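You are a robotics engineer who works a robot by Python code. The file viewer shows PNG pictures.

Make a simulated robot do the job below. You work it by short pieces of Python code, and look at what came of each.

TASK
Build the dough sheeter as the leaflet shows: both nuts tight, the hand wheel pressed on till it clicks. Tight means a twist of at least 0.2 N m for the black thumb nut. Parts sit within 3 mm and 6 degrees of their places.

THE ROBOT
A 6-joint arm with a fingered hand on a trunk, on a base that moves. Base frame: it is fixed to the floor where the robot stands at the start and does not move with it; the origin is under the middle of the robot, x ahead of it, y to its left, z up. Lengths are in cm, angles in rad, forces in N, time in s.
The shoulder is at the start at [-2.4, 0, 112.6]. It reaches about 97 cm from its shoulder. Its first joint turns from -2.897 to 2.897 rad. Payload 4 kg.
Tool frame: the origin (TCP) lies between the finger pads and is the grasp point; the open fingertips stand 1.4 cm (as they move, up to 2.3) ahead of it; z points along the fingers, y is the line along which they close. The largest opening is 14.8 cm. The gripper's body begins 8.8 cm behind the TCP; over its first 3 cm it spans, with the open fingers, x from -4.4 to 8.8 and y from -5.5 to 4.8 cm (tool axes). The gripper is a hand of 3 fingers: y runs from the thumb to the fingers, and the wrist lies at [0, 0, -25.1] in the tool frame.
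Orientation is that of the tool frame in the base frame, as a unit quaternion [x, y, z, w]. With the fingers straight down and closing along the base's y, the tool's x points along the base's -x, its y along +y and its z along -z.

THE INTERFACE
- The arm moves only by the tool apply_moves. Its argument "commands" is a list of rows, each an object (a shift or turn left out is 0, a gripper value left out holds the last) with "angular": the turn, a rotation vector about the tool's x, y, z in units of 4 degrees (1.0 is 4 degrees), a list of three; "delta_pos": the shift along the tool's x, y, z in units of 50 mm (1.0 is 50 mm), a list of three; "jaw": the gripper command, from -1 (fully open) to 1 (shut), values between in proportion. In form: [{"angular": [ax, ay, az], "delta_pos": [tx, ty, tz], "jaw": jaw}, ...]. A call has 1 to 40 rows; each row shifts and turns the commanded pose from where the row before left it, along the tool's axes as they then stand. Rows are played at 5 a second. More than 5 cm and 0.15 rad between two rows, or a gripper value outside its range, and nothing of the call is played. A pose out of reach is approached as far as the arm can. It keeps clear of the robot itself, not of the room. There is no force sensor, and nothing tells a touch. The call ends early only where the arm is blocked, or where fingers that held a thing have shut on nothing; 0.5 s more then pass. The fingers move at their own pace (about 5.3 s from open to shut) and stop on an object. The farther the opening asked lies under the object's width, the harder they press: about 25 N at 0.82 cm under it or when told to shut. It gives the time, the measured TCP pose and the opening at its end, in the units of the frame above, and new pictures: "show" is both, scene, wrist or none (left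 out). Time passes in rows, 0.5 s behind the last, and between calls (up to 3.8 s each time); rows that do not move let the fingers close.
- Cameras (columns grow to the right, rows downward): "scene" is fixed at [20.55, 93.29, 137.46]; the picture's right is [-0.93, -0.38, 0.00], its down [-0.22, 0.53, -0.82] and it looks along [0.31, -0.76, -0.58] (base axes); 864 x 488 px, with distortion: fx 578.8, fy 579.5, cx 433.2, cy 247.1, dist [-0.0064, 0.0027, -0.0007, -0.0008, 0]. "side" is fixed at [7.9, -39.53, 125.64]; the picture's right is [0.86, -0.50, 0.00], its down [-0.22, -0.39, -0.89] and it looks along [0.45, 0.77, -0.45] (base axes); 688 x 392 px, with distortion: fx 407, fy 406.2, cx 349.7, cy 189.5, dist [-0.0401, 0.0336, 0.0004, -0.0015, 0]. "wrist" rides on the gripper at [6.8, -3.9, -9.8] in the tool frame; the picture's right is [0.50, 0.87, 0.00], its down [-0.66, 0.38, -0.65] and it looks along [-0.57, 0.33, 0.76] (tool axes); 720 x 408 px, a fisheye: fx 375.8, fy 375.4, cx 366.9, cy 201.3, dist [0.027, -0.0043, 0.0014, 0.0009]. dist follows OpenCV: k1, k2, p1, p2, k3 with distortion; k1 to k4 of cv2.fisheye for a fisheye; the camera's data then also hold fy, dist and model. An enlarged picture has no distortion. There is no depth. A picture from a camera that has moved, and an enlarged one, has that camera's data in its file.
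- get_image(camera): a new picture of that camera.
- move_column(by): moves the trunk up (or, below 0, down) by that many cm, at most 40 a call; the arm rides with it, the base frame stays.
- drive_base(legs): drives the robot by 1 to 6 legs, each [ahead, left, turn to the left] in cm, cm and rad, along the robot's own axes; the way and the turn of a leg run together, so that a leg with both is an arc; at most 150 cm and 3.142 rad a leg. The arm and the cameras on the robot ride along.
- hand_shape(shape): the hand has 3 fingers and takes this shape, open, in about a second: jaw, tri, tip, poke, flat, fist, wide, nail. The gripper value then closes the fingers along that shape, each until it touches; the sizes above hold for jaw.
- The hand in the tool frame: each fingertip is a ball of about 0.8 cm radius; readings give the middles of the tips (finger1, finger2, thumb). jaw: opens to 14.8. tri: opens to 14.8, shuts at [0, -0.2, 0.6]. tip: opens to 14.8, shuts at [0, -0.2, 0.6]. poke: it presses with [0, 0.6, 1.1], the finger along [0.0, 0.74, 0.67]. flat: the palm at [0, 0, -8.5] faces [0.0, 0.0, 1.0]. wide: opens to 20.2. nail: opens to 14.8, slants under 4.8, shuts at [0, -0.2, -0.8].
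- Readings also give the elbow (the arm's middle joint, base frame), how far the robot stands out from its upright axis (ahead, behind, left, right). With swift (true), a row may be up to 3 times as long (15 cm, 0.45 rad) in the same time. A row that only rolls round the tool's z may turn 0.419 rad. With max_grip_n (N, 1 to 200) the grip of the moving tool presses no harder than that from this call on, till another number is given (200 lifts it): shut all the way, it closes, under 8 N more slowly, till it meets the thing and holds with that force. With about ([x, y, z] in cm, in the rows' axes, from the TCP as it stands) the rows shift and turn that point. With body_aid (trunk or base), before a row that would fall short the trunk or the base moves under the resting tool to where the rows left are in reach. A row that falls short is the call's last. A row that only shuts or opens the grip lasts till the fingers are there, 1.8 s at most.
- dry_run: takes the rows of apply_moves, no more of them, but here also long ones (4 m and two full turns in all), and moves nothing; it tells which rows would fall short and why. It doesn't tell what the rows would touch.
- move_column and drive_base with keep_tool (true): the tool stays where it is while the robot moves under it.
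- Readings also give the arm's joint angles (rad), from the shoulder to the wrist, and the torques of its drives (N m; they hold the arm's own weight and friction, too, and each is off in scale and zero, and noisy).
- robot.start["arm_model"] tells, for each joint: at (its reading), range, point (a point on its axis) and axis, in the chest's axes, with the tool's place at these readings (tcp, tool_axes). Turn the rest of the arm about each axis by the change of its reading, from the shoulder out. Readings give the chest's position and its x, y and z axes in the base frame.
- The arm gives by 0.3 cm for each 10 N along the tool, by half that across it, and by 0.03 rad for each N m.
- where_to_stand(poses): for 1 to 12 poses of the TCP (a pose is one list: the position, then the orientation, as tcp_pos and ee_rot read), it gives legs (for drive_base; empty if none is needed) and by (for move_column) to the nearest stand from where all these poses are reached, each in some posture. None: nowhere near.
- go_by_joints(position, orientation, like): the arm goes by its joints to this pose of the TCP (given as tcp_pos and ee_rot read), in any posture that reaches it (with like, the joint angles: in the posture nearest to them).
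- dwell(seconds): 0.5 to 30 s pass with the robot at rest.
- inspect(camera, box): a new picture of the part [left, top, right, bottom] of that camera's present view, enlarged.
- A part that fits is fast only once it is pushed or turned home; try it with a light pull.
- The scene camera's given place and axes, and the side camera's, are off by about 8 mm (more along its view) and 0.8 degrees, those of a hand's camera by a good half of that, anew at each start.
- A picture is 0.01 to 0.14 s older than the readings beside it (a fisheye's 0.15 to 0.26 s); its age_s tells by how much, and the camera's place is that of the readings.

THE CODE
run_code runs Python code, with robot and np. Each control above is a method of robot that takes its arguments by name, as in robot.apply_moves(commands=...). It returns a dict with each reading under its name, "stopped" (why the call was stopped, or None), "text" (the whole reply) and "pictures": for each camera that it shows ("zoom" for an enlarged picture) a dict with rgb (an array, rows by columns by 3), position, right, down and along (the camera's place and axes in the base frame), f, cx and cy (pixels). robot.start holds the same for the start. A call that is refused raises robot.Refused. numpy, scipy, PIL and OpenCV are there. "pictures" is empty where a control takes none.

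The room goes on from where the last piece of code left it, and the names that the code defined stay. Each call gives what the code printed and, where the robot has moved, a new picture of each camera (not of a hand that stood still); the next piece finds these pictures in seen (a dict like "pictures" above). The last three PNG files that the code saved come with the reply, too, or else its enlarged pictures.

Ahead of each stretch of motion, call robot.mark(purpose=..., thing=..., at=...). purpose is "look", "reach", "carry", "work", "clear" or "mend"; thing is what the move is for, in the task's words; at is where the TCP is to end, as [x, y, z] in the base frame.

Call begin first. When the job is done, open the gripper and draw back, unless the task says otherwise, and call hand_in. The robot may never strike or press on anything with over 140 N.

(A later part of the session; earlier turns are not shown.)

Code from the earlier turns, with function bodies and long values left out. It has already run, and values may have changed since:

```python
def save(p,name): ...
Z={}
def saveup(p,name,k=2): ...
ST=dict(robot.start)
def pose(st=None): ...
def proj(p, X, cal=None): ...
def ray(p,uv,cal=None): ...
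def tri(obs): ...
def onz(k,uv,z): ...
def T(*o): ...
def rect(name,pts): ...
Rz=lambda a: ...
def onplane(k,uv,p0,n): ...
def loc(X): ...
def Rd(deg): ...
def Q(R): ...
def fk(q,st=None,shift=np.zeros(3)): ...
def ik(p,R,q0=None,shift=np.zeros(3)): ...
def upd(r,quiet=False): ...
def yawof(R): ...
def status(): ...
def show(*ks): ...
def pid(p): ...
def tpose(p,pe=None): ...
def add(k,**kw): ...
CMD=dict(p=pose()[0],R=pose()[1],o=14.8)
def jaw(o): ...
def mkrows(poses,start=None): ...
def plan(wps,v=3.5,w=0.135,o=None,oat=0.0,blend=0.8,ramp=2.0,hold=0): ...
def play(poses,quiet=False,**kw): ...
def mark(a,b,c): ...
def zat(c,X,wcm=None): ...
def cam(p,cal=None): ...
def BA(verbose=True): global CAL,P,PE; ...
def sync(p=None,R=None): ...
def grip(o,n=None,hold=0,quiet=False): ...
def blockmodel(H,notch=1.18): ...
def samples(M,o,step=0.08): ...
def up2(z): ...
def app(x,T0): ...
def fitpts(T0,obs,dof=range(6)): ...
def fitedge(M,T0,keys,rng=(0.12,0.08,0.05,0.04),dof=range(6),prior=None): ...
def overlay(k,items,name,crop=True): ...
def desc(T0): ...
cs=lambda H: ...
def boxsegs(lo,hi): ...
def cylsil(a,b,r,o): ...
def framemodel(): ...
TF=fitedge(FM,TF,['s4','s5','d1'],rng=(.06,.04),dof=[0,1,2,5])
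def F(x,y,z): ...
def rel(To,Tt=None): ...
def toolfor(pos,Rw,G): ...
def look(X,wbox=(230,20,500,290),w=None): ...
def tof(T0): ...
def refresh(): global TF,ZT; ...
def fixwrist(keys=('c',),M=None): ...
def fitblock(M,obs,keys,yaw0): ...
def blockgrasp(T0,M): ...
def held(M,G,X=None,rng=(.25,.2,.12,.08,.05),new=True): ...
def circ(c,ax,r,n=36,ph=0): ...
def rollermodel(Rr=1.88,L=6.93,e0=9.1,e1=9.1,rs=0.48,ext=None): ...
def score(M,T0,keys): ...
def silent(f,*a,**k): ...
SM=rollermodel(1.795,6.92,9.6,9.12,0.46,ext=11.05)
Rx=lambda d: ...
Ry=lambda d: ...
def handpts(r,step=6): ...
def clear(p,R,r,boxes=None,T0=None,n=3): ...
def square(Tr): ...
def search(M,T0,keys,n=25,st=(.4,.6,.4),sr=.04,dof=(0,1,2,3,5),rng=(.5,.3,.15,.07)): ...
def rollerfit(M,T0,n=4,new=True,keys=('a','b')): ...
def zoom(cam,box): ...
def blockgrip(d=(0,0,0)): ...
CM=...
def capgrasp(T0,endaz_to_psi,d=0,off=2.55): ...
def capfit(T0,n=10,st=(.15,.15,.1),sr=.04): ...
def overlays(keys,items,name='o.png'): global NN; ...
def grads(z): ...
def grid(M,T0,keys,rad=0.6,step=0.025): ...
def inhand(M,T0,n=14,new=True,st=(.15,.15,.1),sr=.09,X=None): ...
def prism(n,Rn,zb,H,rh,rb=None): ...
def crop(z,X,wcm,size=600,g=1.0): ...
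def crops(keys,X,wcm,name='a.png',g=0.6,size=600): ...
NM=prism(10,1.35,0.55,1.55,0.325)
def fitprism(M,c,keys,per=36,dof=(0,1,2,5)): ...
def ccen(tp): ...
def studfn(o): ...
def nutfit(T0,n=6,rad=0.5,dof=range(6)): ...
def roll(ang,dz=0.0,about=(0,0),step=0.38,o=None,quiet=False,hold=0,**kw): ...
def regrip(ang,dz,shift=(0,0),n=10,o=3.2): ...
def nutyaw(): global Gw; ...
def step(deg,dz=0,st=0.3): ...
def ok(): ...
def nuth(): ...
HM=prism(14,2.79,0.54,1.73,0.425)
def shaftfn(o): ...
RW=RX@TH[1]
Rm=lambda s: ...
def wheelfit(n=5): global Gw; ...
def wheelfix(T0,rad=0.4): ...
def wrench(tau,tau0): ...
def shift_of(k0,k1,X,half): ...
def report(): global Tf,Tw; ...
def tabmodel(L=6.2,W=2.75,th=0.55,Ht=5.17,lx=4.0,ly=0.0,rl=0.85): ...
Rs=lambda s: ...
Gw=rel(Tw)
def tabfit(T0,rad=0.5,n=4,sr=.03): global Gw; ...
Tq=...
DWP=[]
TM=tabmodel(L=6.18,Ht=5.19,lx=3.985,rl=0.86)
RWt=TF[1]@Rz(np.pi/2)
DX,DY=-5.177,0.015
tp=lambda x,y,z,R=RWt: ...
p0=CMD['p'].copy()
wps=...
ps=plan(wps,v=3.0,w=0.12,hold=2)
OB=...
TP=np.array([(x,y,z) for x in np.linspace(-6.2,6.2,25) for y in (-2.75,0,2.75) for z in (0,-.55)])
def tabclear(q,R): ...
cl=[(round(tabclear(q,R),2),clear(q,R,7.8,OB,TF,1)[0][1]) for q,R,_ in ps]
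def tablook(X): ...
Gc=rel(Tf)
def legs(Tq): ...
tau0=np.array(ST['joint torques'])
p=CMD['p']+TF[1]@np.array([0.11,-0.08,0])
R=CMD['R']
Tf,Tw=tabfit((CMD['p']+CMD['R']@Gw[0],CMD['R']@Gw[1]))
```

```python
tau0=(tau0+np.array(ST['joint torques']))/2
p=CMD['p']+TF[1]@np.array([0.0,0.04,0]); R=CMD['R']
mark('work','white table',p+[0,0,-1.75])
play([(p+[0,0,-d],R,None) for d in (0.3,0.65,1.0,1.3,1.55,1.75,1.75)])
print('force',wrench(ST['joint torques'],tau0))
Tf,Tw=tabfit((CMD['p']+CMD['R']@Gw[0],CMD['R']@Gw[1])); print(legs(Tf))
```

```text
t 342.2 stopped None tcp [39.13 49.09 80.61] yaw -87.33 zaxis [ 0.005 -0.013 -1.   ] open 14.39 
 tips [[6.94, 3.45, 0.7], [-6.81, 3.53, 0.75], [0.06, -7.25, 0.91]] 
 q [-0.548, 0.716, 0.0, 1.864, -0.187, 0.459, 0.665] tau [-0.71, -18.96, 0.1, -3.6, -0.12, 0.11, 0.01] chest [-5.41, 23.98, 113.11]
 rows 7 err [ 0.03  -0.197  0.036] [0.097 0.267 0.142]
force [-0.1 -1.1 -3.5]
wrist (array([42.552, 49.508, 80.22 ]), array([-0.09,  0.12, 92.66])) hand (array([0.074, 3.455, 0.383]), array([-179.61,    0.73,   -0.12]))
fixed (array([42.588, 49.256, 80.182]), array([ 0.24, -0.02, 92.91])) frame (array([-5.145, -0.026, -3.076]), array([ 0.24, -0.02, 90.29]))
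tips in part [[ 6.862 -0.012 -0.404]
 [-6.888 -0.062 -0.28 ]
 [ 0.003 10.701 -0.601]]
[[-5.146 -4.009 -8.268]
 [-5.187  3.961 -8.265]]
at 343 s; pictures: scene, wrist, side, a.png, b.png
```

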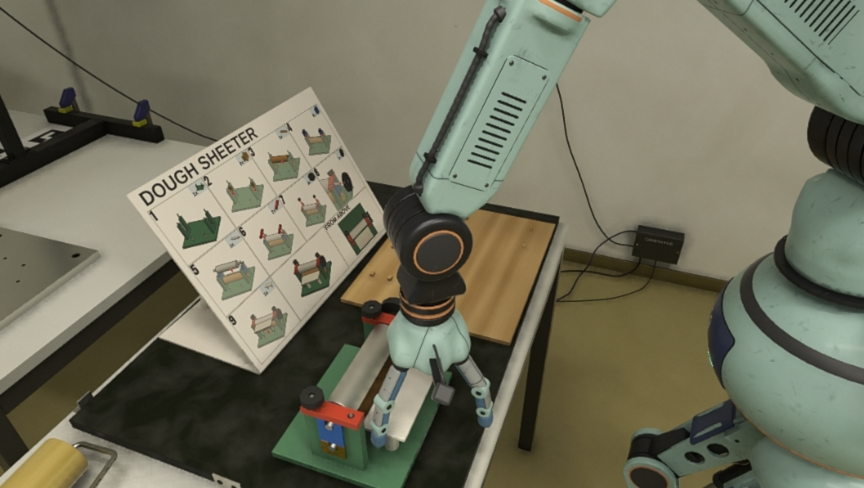

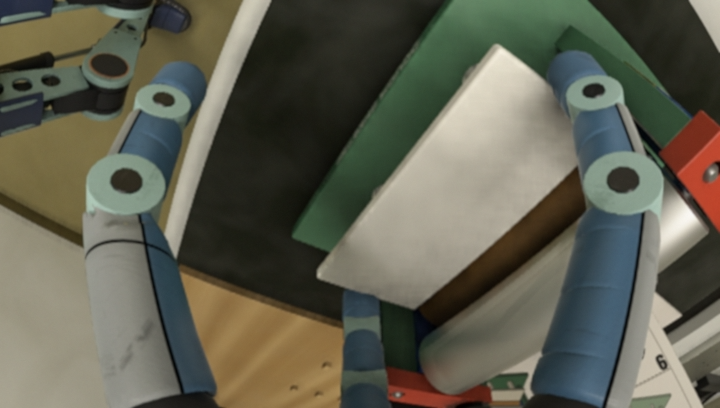

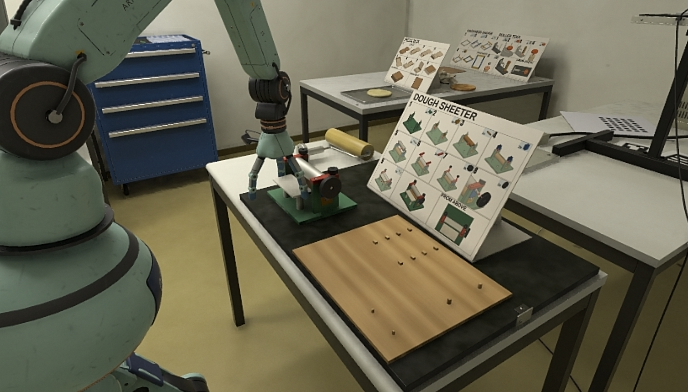

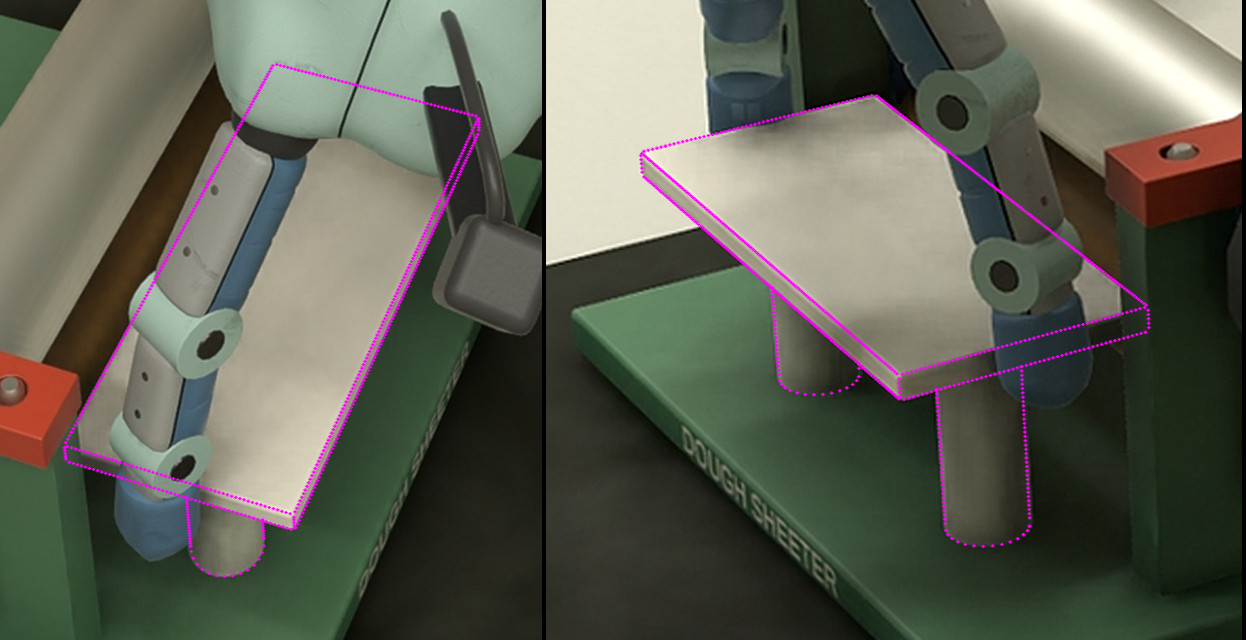

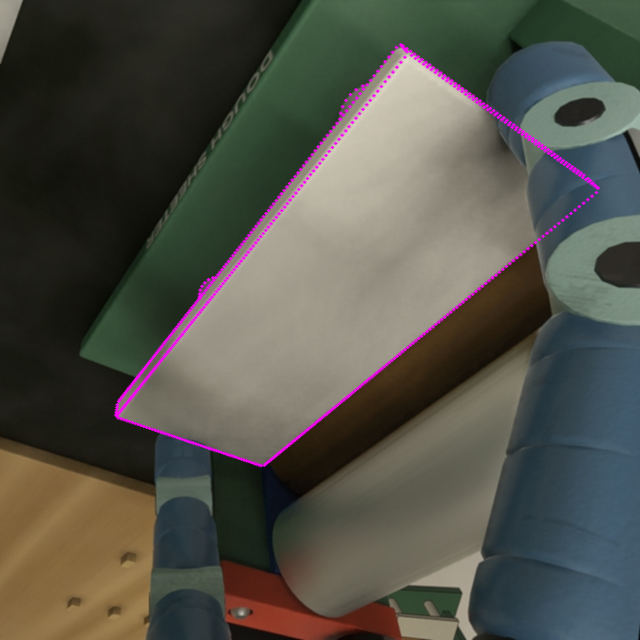

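```python
p=CMD['p'].copy(); R=CMD['R']
play([(p+[0,0,-d],R,None) for d in (0.15,0.3,0.3)],quiet=True)
print('force',wrench(ST['joint torques'],tau0))
Tf,Tw=tabfit((CMD['p']+CMD['R']@Gw[0],CMD['R']@Gw[1])); print(legs(Tf))
play([(p+[0,0,d],R,None) for d in (-0.05,0.2,0.4,0.5,0.5)],quiet=True)
print('force',wrench(ST['joint torques'],tau0))
Tf,Tw=tabfit((CMD['p']+CMD['R']@Gw[0],CMD['R']@Gw[1]),rad=0.7); print(legs(Tf))
```

```text
force [-0.3  0.5 -8. ]
wrist (array([42.542, 49.462, 80.054]), array([ 0.3 ,  0.11, 92.68])) hand (array([0.026, 3.445, 0.249]), array([-179.21,    0.73,   -0.14]))
fixed (array([42.585, 49.254, 80.18 ]), array([ 0.22, -0.03, 92.91])) frame (array([-5.148, -0.028, -3.078]), array([ 0.22, -0.03, 90.29]))
tips in part [[ 6.908 -0.03  -0.539]
 [-6.901 -0.044 -0.412]
 [ 0.053 10.685 -0.808]]
[[-5.148 -4.01  -8.27 ]
 [-5.188  3.96  -8.265]]
force [ 0.8  0.2 -1.3]
wrist (array([42.545, 49.447, 80.678]), array([ 0.45,  0.04, 92.73])) hand (array([0.014, 3.446, 0.425]), array([-179.07,    0.8 ,   -0.19]))
fixed (array([42.587, 49.332, 80.468]), array([ 0.76, -0.08, 92.96])) frame (array([-5.142,  0.05 , -2.79 ]), array([ 0.76, -0.08, 90.34]))
tips in part [[ 6.762 -0.043 -0.359]
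 [-6.888 -0.035 -0.228]
 [ 0.075 10.686 -0.66 ]]
[[-5.187 -3.928 -7.985]
 [-5.234  4.042 -7.975]]
at 350 s; pictures: scene, wrist, side, a.png, b.png
```

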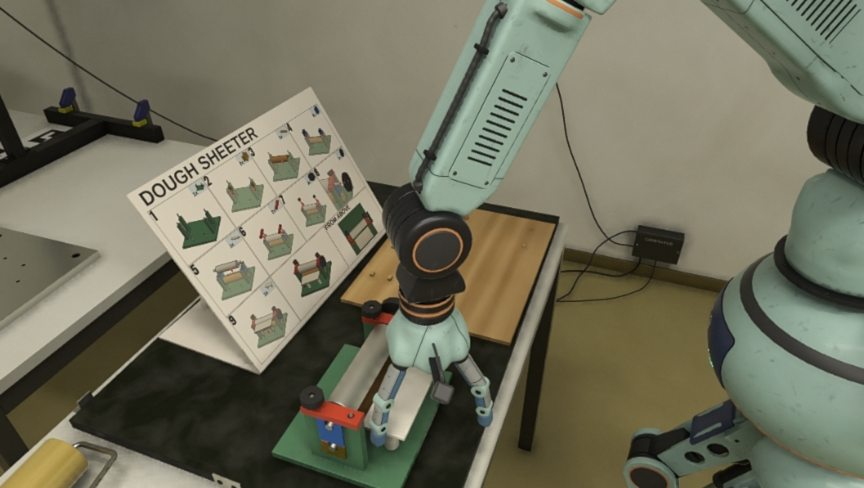

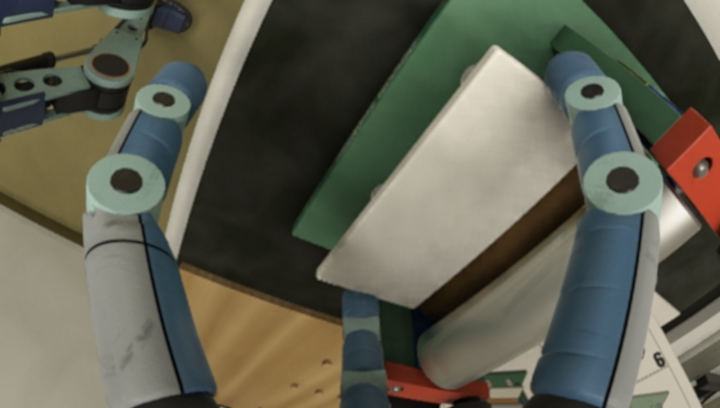

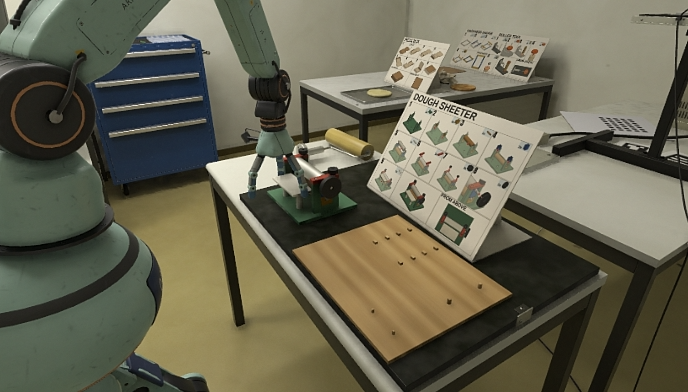

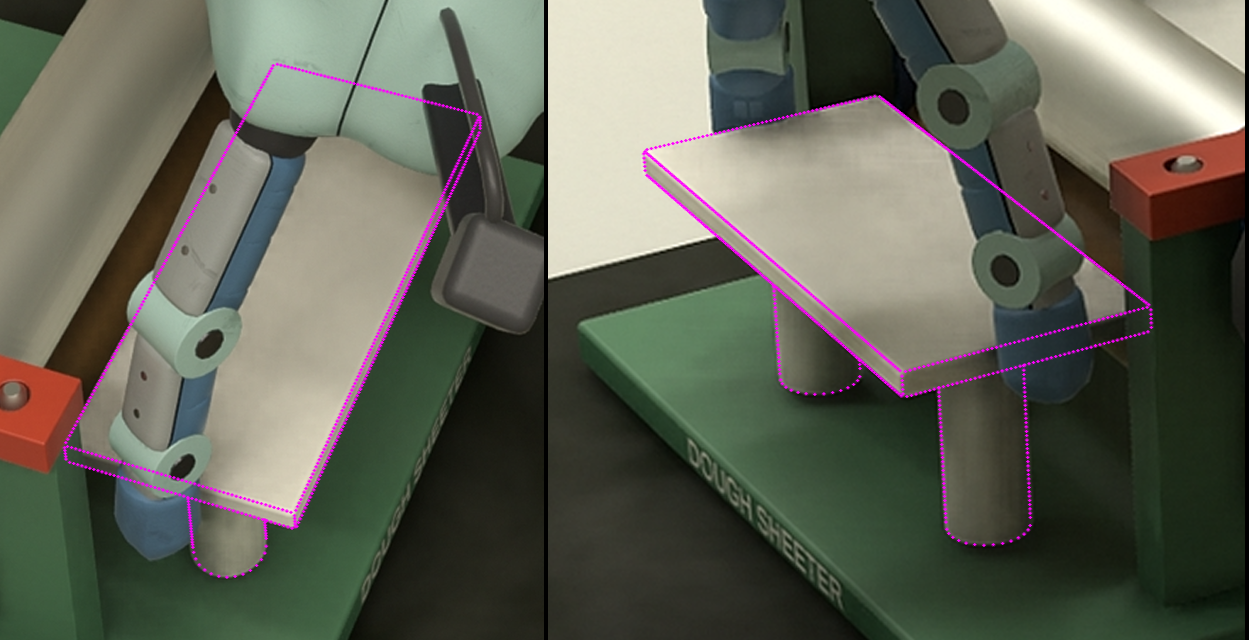

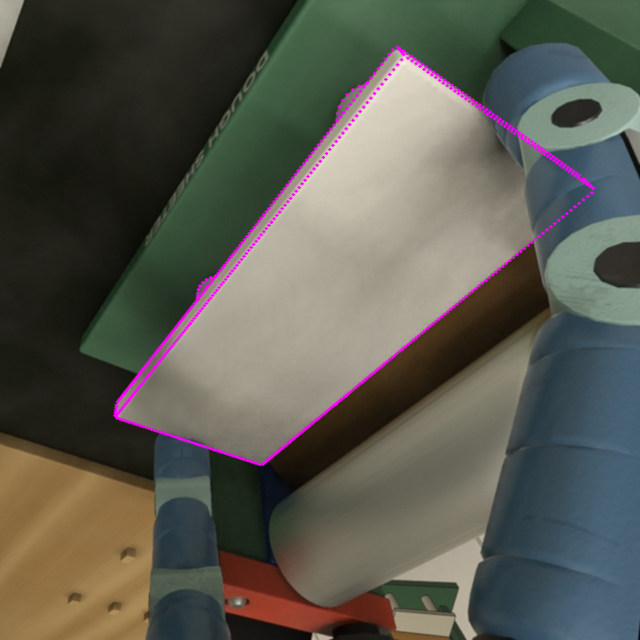

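```python
for t in DWP:
    for k in ('d','e'):
        res=[]
        for z in np.arange(-8.6,-7.95,0.025):
            c=np.array([0,0,z]); M=dict(S=np.zeros((0,2,3)),B=[],fn=lambda o,c=c:[(a,b) for a,b in circ(c,2,0.395,24) if (o-c)@((a+b)/2-c)>0.3*0.395*np.linalg.norm((o-c)[:2])])
            res.append((round(float(score(M,t,[k])),3),round(z,3)))
        print(k,sorted(res)[-3:])
Z['g']=zat('side',F(-5.17,0,-7)); crops(['e','g'],F(-5.17,-2,-7.5),8,'a.png',size=800,g=0.55)
```

```text
d [(0.374, np.float64(-8.375)), (0.432, np.float64(-8.225)), (0.45, np.float64(-8.25))]
e [(0.842, np.float64(-8.25)), (0.851, np.float64(-8.3)), (0.936, np.float64(-8.275))]
d [(0.342, np.float64(-8.225)), (0.353, np.float64(-8.275)), (0.379, np.float64(-8.25))]
e [(1.041, np.float64(-8.225)), (1.058, np.float64(-8.275)), (1.141, np.float64(-8.25))]
at 352 s; pictures: a.png
```

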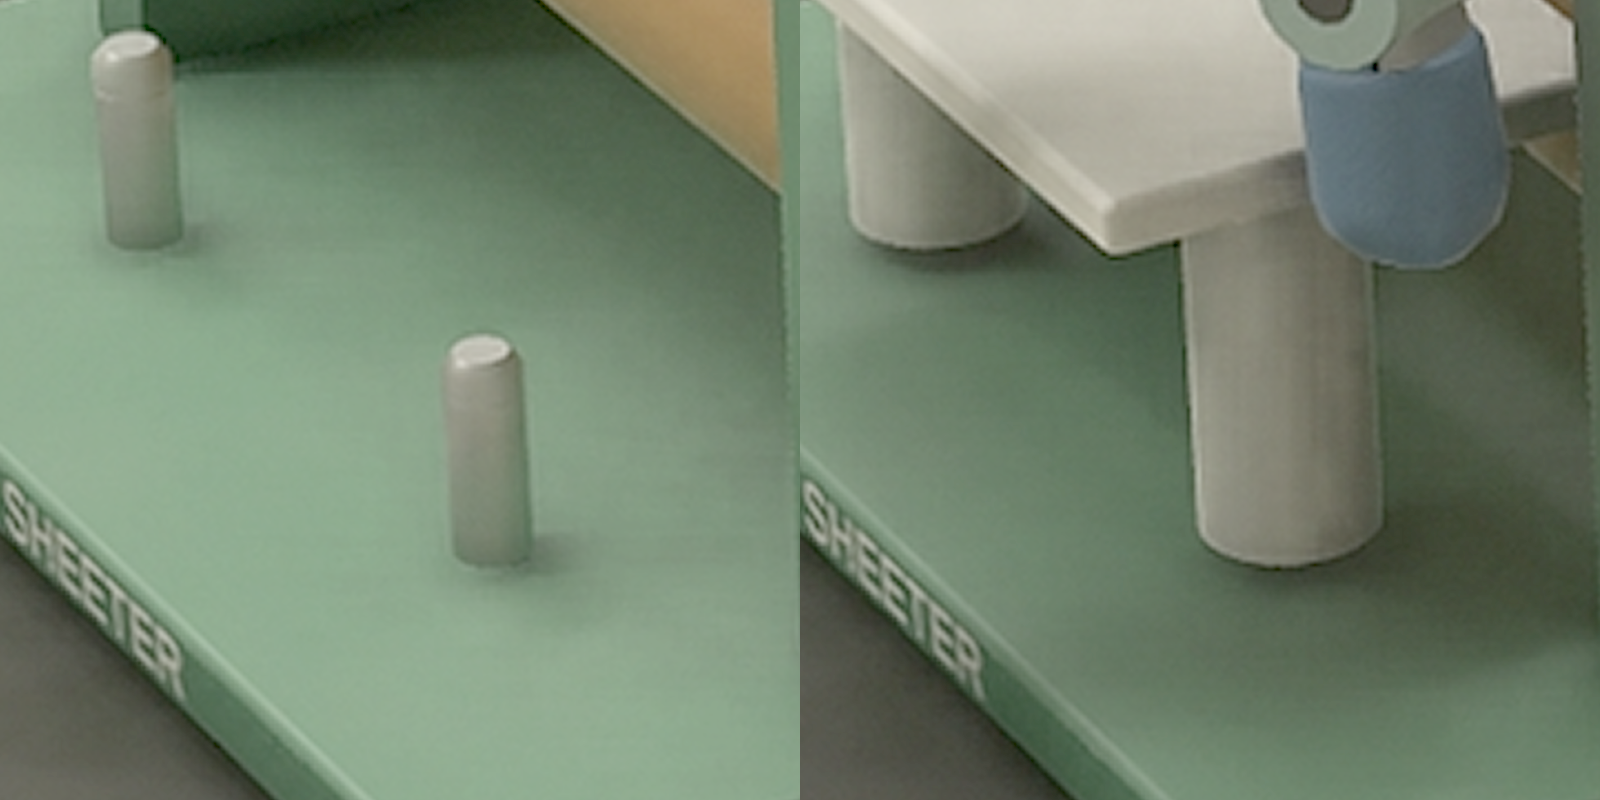

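```python
ex=TF[1][:,0]
play([(p+[0,0,d],R,None) for d in (0.2,-0.1,-0.35,-0.45,-0.45)],quiet=True); print('force',wrench(ST['joint torques'],tau0))
pend=p-5*ex+[0,-3,17]
mark('clear','white table',pend)
play([(p-0.08*ex+[0,0,-0.1],R,14.8),(p-0.25*ex+[0,0,0.08],R,None),(p-0.42*ex+[0,0,0.1],R,None),(p-0.55*ex+[0,0,0.1],R,None),(p-0.6*ex+[0,0,0.1],R,None)])
if min(abs(ST['fingertips'][0][0]),abs(ST['fingertips'][1][0]))>7.0:
    p1=CMD['p'].copy()
    ps=plan([(p1-0.1*ex+[0,0,1.5],None,0.9),(p1-1.0*ex+[0,0,5],None,2.2),(pend,None)],ramp=1.5)
    print(min(clear(q,R_,8.2,OB,TF,1)[0][1] for q,R_,_ in ps))
    play(ps)
```

```text
force [-0.  -0.  -8.5]
t 356.2 stopped None tcp [38.47 49.19 80.47] yaw -87.33 zaxis [ 0.006 -0.014 -1.   ] open 14.79 
 tips [[7.13, 4.13, 0.56], [-7.04, 4.06, 0.61], [0.09, -8.16, 0.56]] 
 q [-0.557, 0.71, 0.0, 1.883, -0.197, 0.447, 0.682] tau [-1.39, -19.21, -0.09, -4.17, -0.01, -0.03, 0.0] chest [-5.4, 23.97, 113.11]
 rows 5 err [-0.03  -0.07  -0.204] [0.018 0.184 0.142]
0.68
t 358.4 stopped None tcp [34.09 46.16 97.73] yaw -87.33 zaxis [ 0.006 -0.014 -1.   ] open 14.79 
 tips [[7.13, 4.13, 0.56], [-7.04, 4.06, 0.61], [0.09, -8.16, 0.56]] 
 q [-0.578, 0.258, 0.0, 2.051, -0.131, 0.73, 0.623] tau [-0.94, -15.09, -0.15, -6.1, 0.06, 0.2, -0.05] chest [-5.39, 23.98, 113.11]
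 rows 9 err [-0.015  0.101  0.156] [0.018 0.184 0.142]
at 358 s; pictures: scene, wrist, side
```

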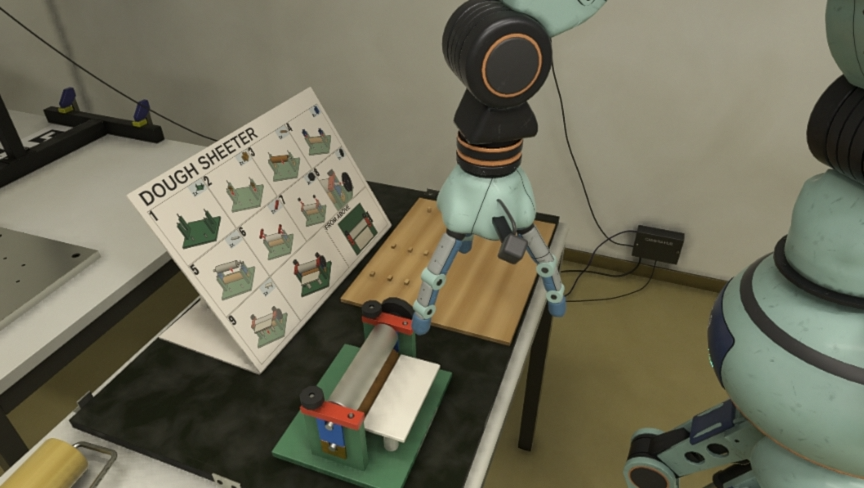

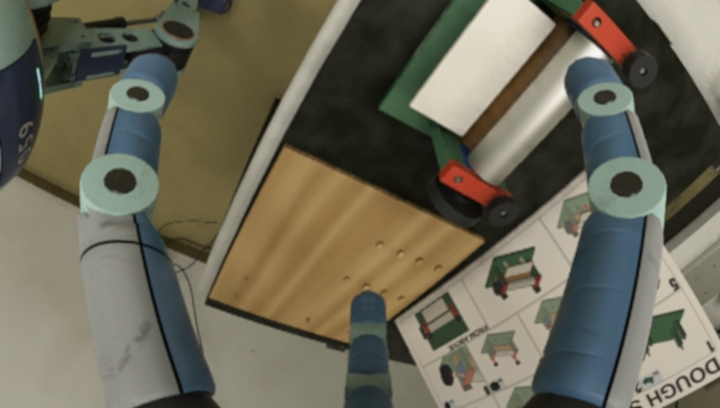

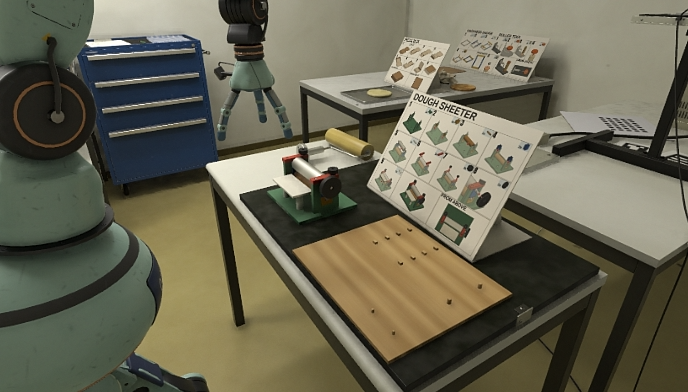

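```python
Z['A']=zat('scene',F(-1.5,0,-3),34); Z['B']=zat('side',F(-1.5,0,-3),36)
for s,k in ((1,'L'),(-1,'R')):
    Z[k+'a']=zat('scene',F(0,8.5*s,-1.2),15); Z[k+'b']=zat('side',F(0,8.5*s,-1.2))
tablook(F(DX,DY,-3.07))
t=silent(fitedge,TM,(F(DX,DY,-3.07),RWt),['a','b'],rng=(.2,.1,.06,.04)); print('table',desc(tof(t)),legs(t))
for s,k in ((1,'L'),(-1,'R')):
    ks=[k+'a',k+'b']
    print('cap',k,desc(tof(silent(fitedge,CM,(F(0,8*s,-0.02),TF[1]),ks))))
    print('nut',k,desc(tof(silent(fitprism,NM,F(2.4,7.975*s,0.94),ks))))
t=silent(search,HM,(F(0,-9.7,-0.8),RW),['Ra','Rb'],n=8,st=(.05,.05,.02),sr=.08,dof=(0,1,2,4),rng=(.2,.1,.06,.04)); t=silent(fitedge,HM,t,['Ra','Rb'],rng=(.06,.04)); print('wheel',tof(t)[0].round(2),tof(t)[1][:,2].round(3))
print('steel',desc(tof(silent(fitedge,SM,(F(0,0,-0.8),TF[1]),['A','B'],rng=(.2,.1,.06),dof=(0,1,2,3,5)))))
Z['r1']=zat('scene',F(0,9,-0.8)); print('roller shift',shift_of('r0','r1',F(0.1,9.15,-0.8),17),'frame shift',shift_of('r0','r1',F(-2.4,8,1),50))
Z['W']=zoom('wrist',(370,0,680,240))
show('A','B','W')
```

```text
table (array([-5.146,  0.034, -3.091]), array([-0.15, -0.08, 89.84])) [[-5.143 -3.944 -8.287]
 [-5.121  4.026 -8.275]]
cap L (array([-0.021,  8.038, -0.016]), array([-0.33, -0.31, -0.17]))
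nut L (array([2.408, 7.973, 0.953]), array([ 0.  ,  0.  , 23.91]))
cap R (array([-0.021, -7.988, -0.028]), array([-0.56, -0.43, -1.58]))
nut R (array([ 2.396, -7.975,  0.936]), array([ 0.  ,  0.  , 14.02]))
wheel [ 0.03 -9.65 -0.81] [ 0.    -1.    -0.001]
steel (array([ 0.031,  0.029, -0.792]), array([-0.2 ,  0.01, -0.05]))
roller shift [-0.079 -0.117] frame shift [-0.016  0.   ]
at 358 s; pictures: a.png, b.png, c.png
```

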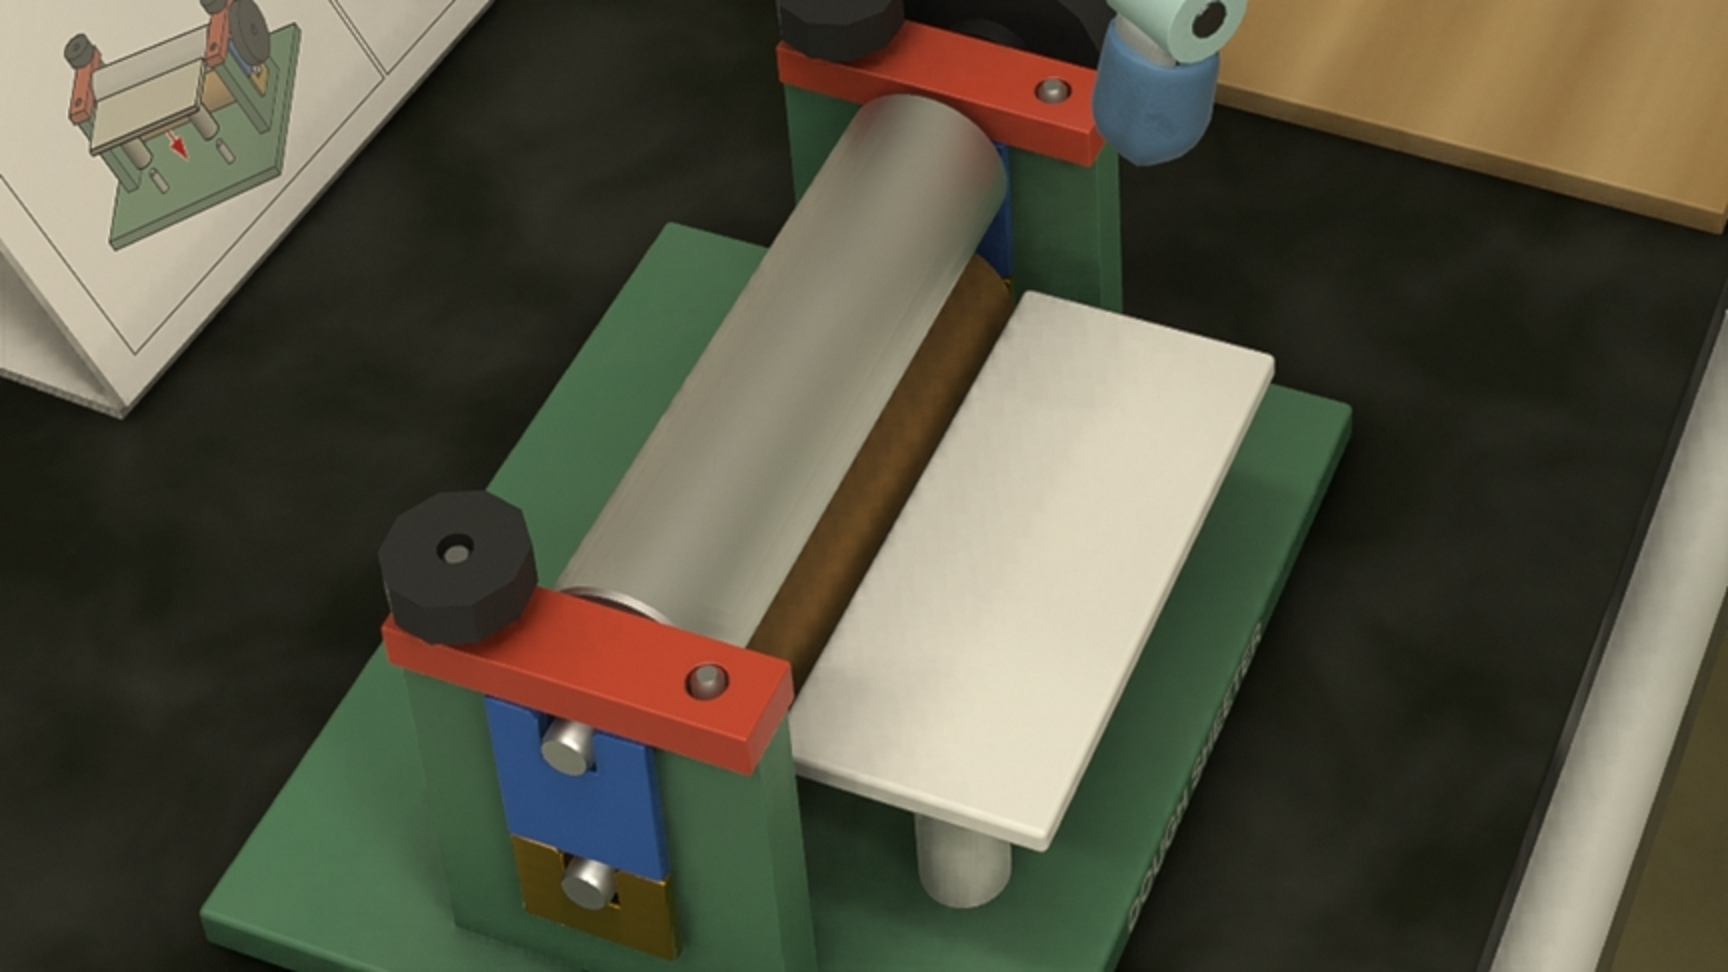

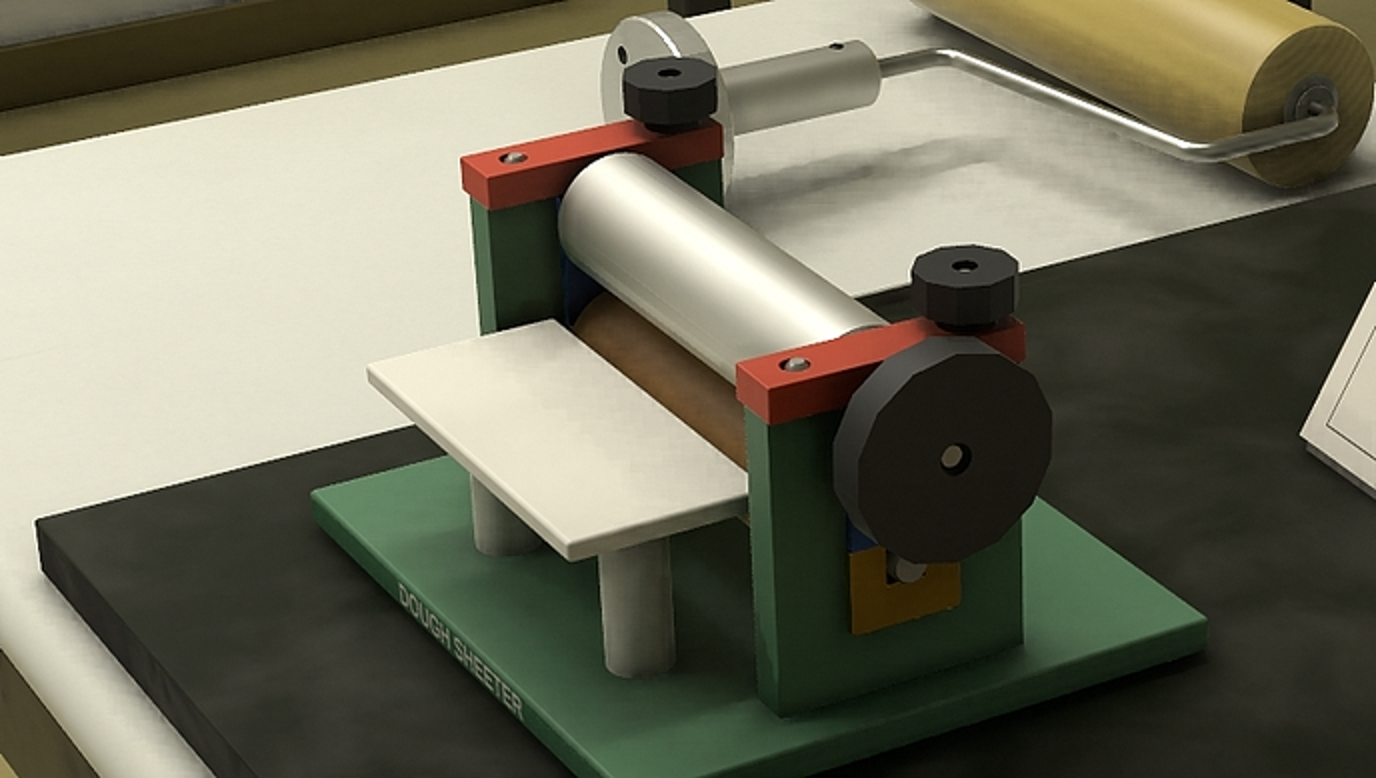

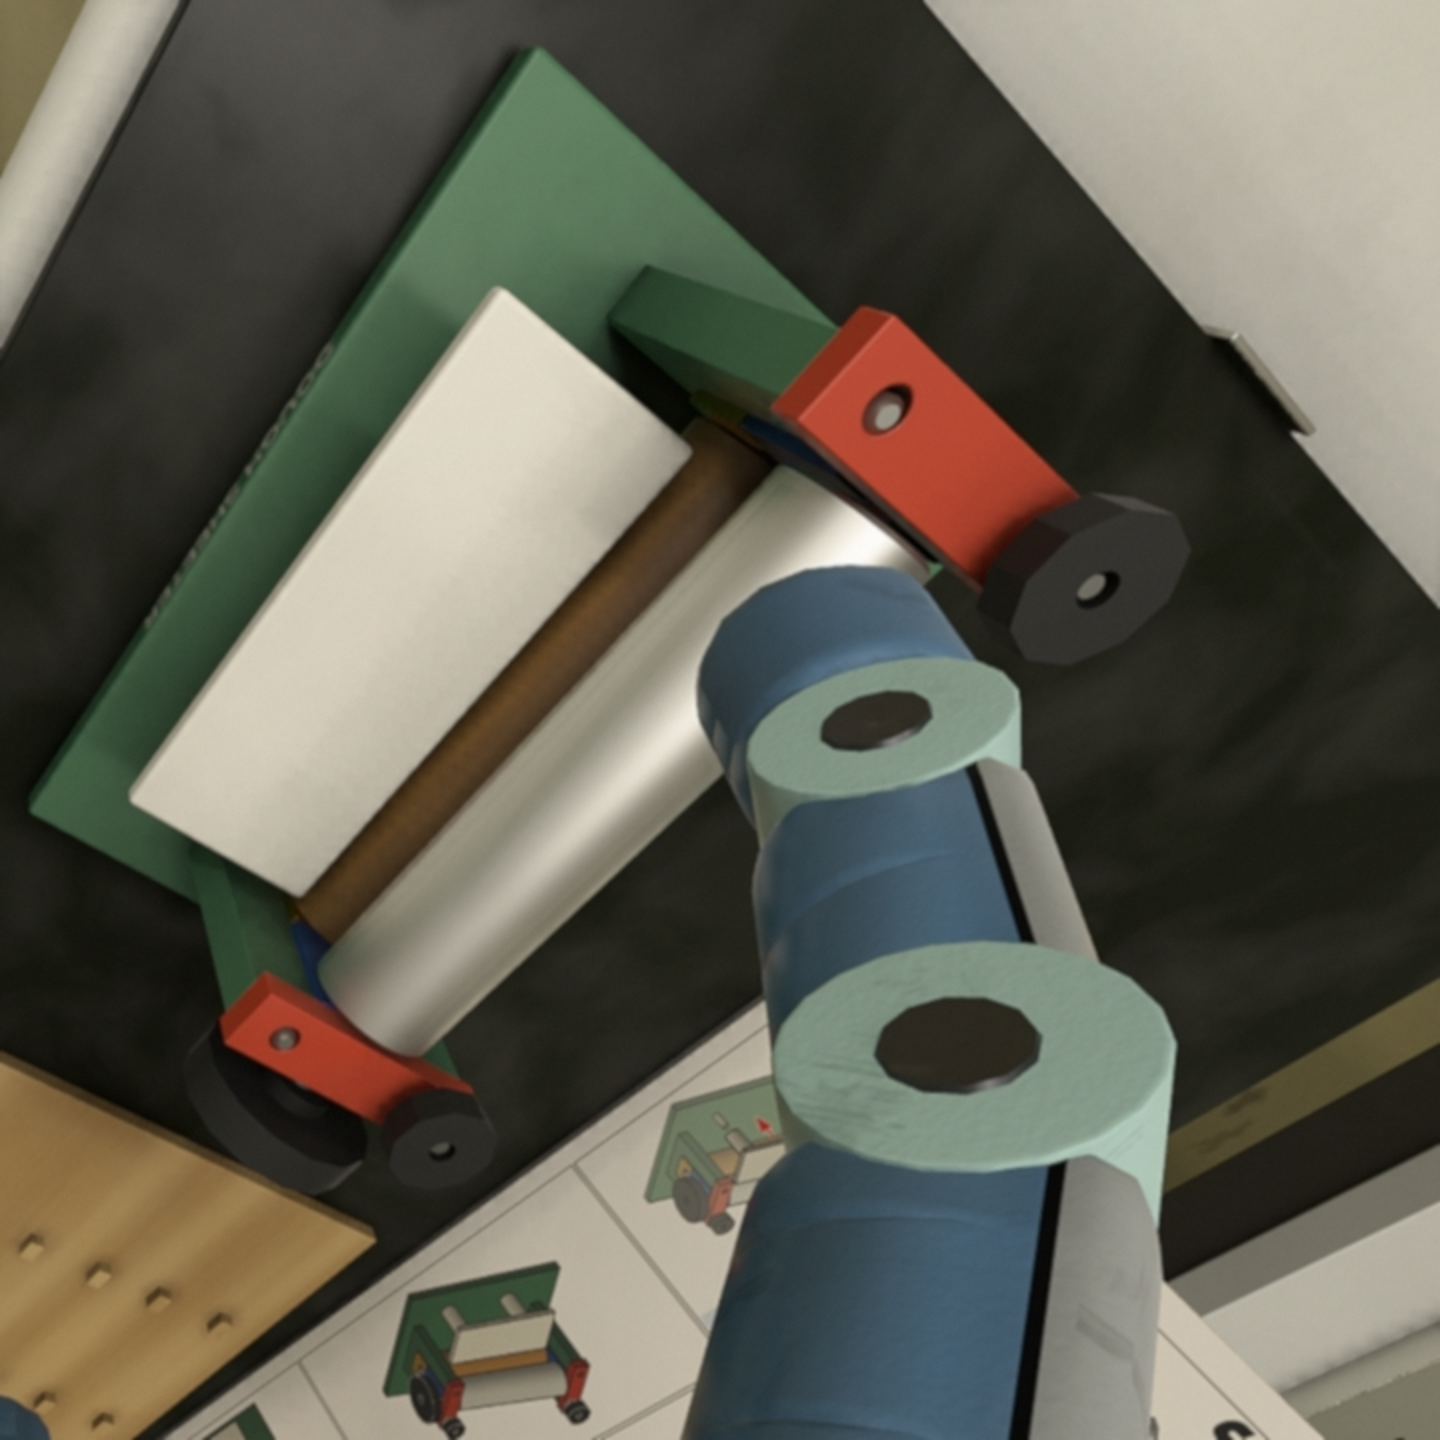

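Request:
hand_in()

```text
Handed in.
```

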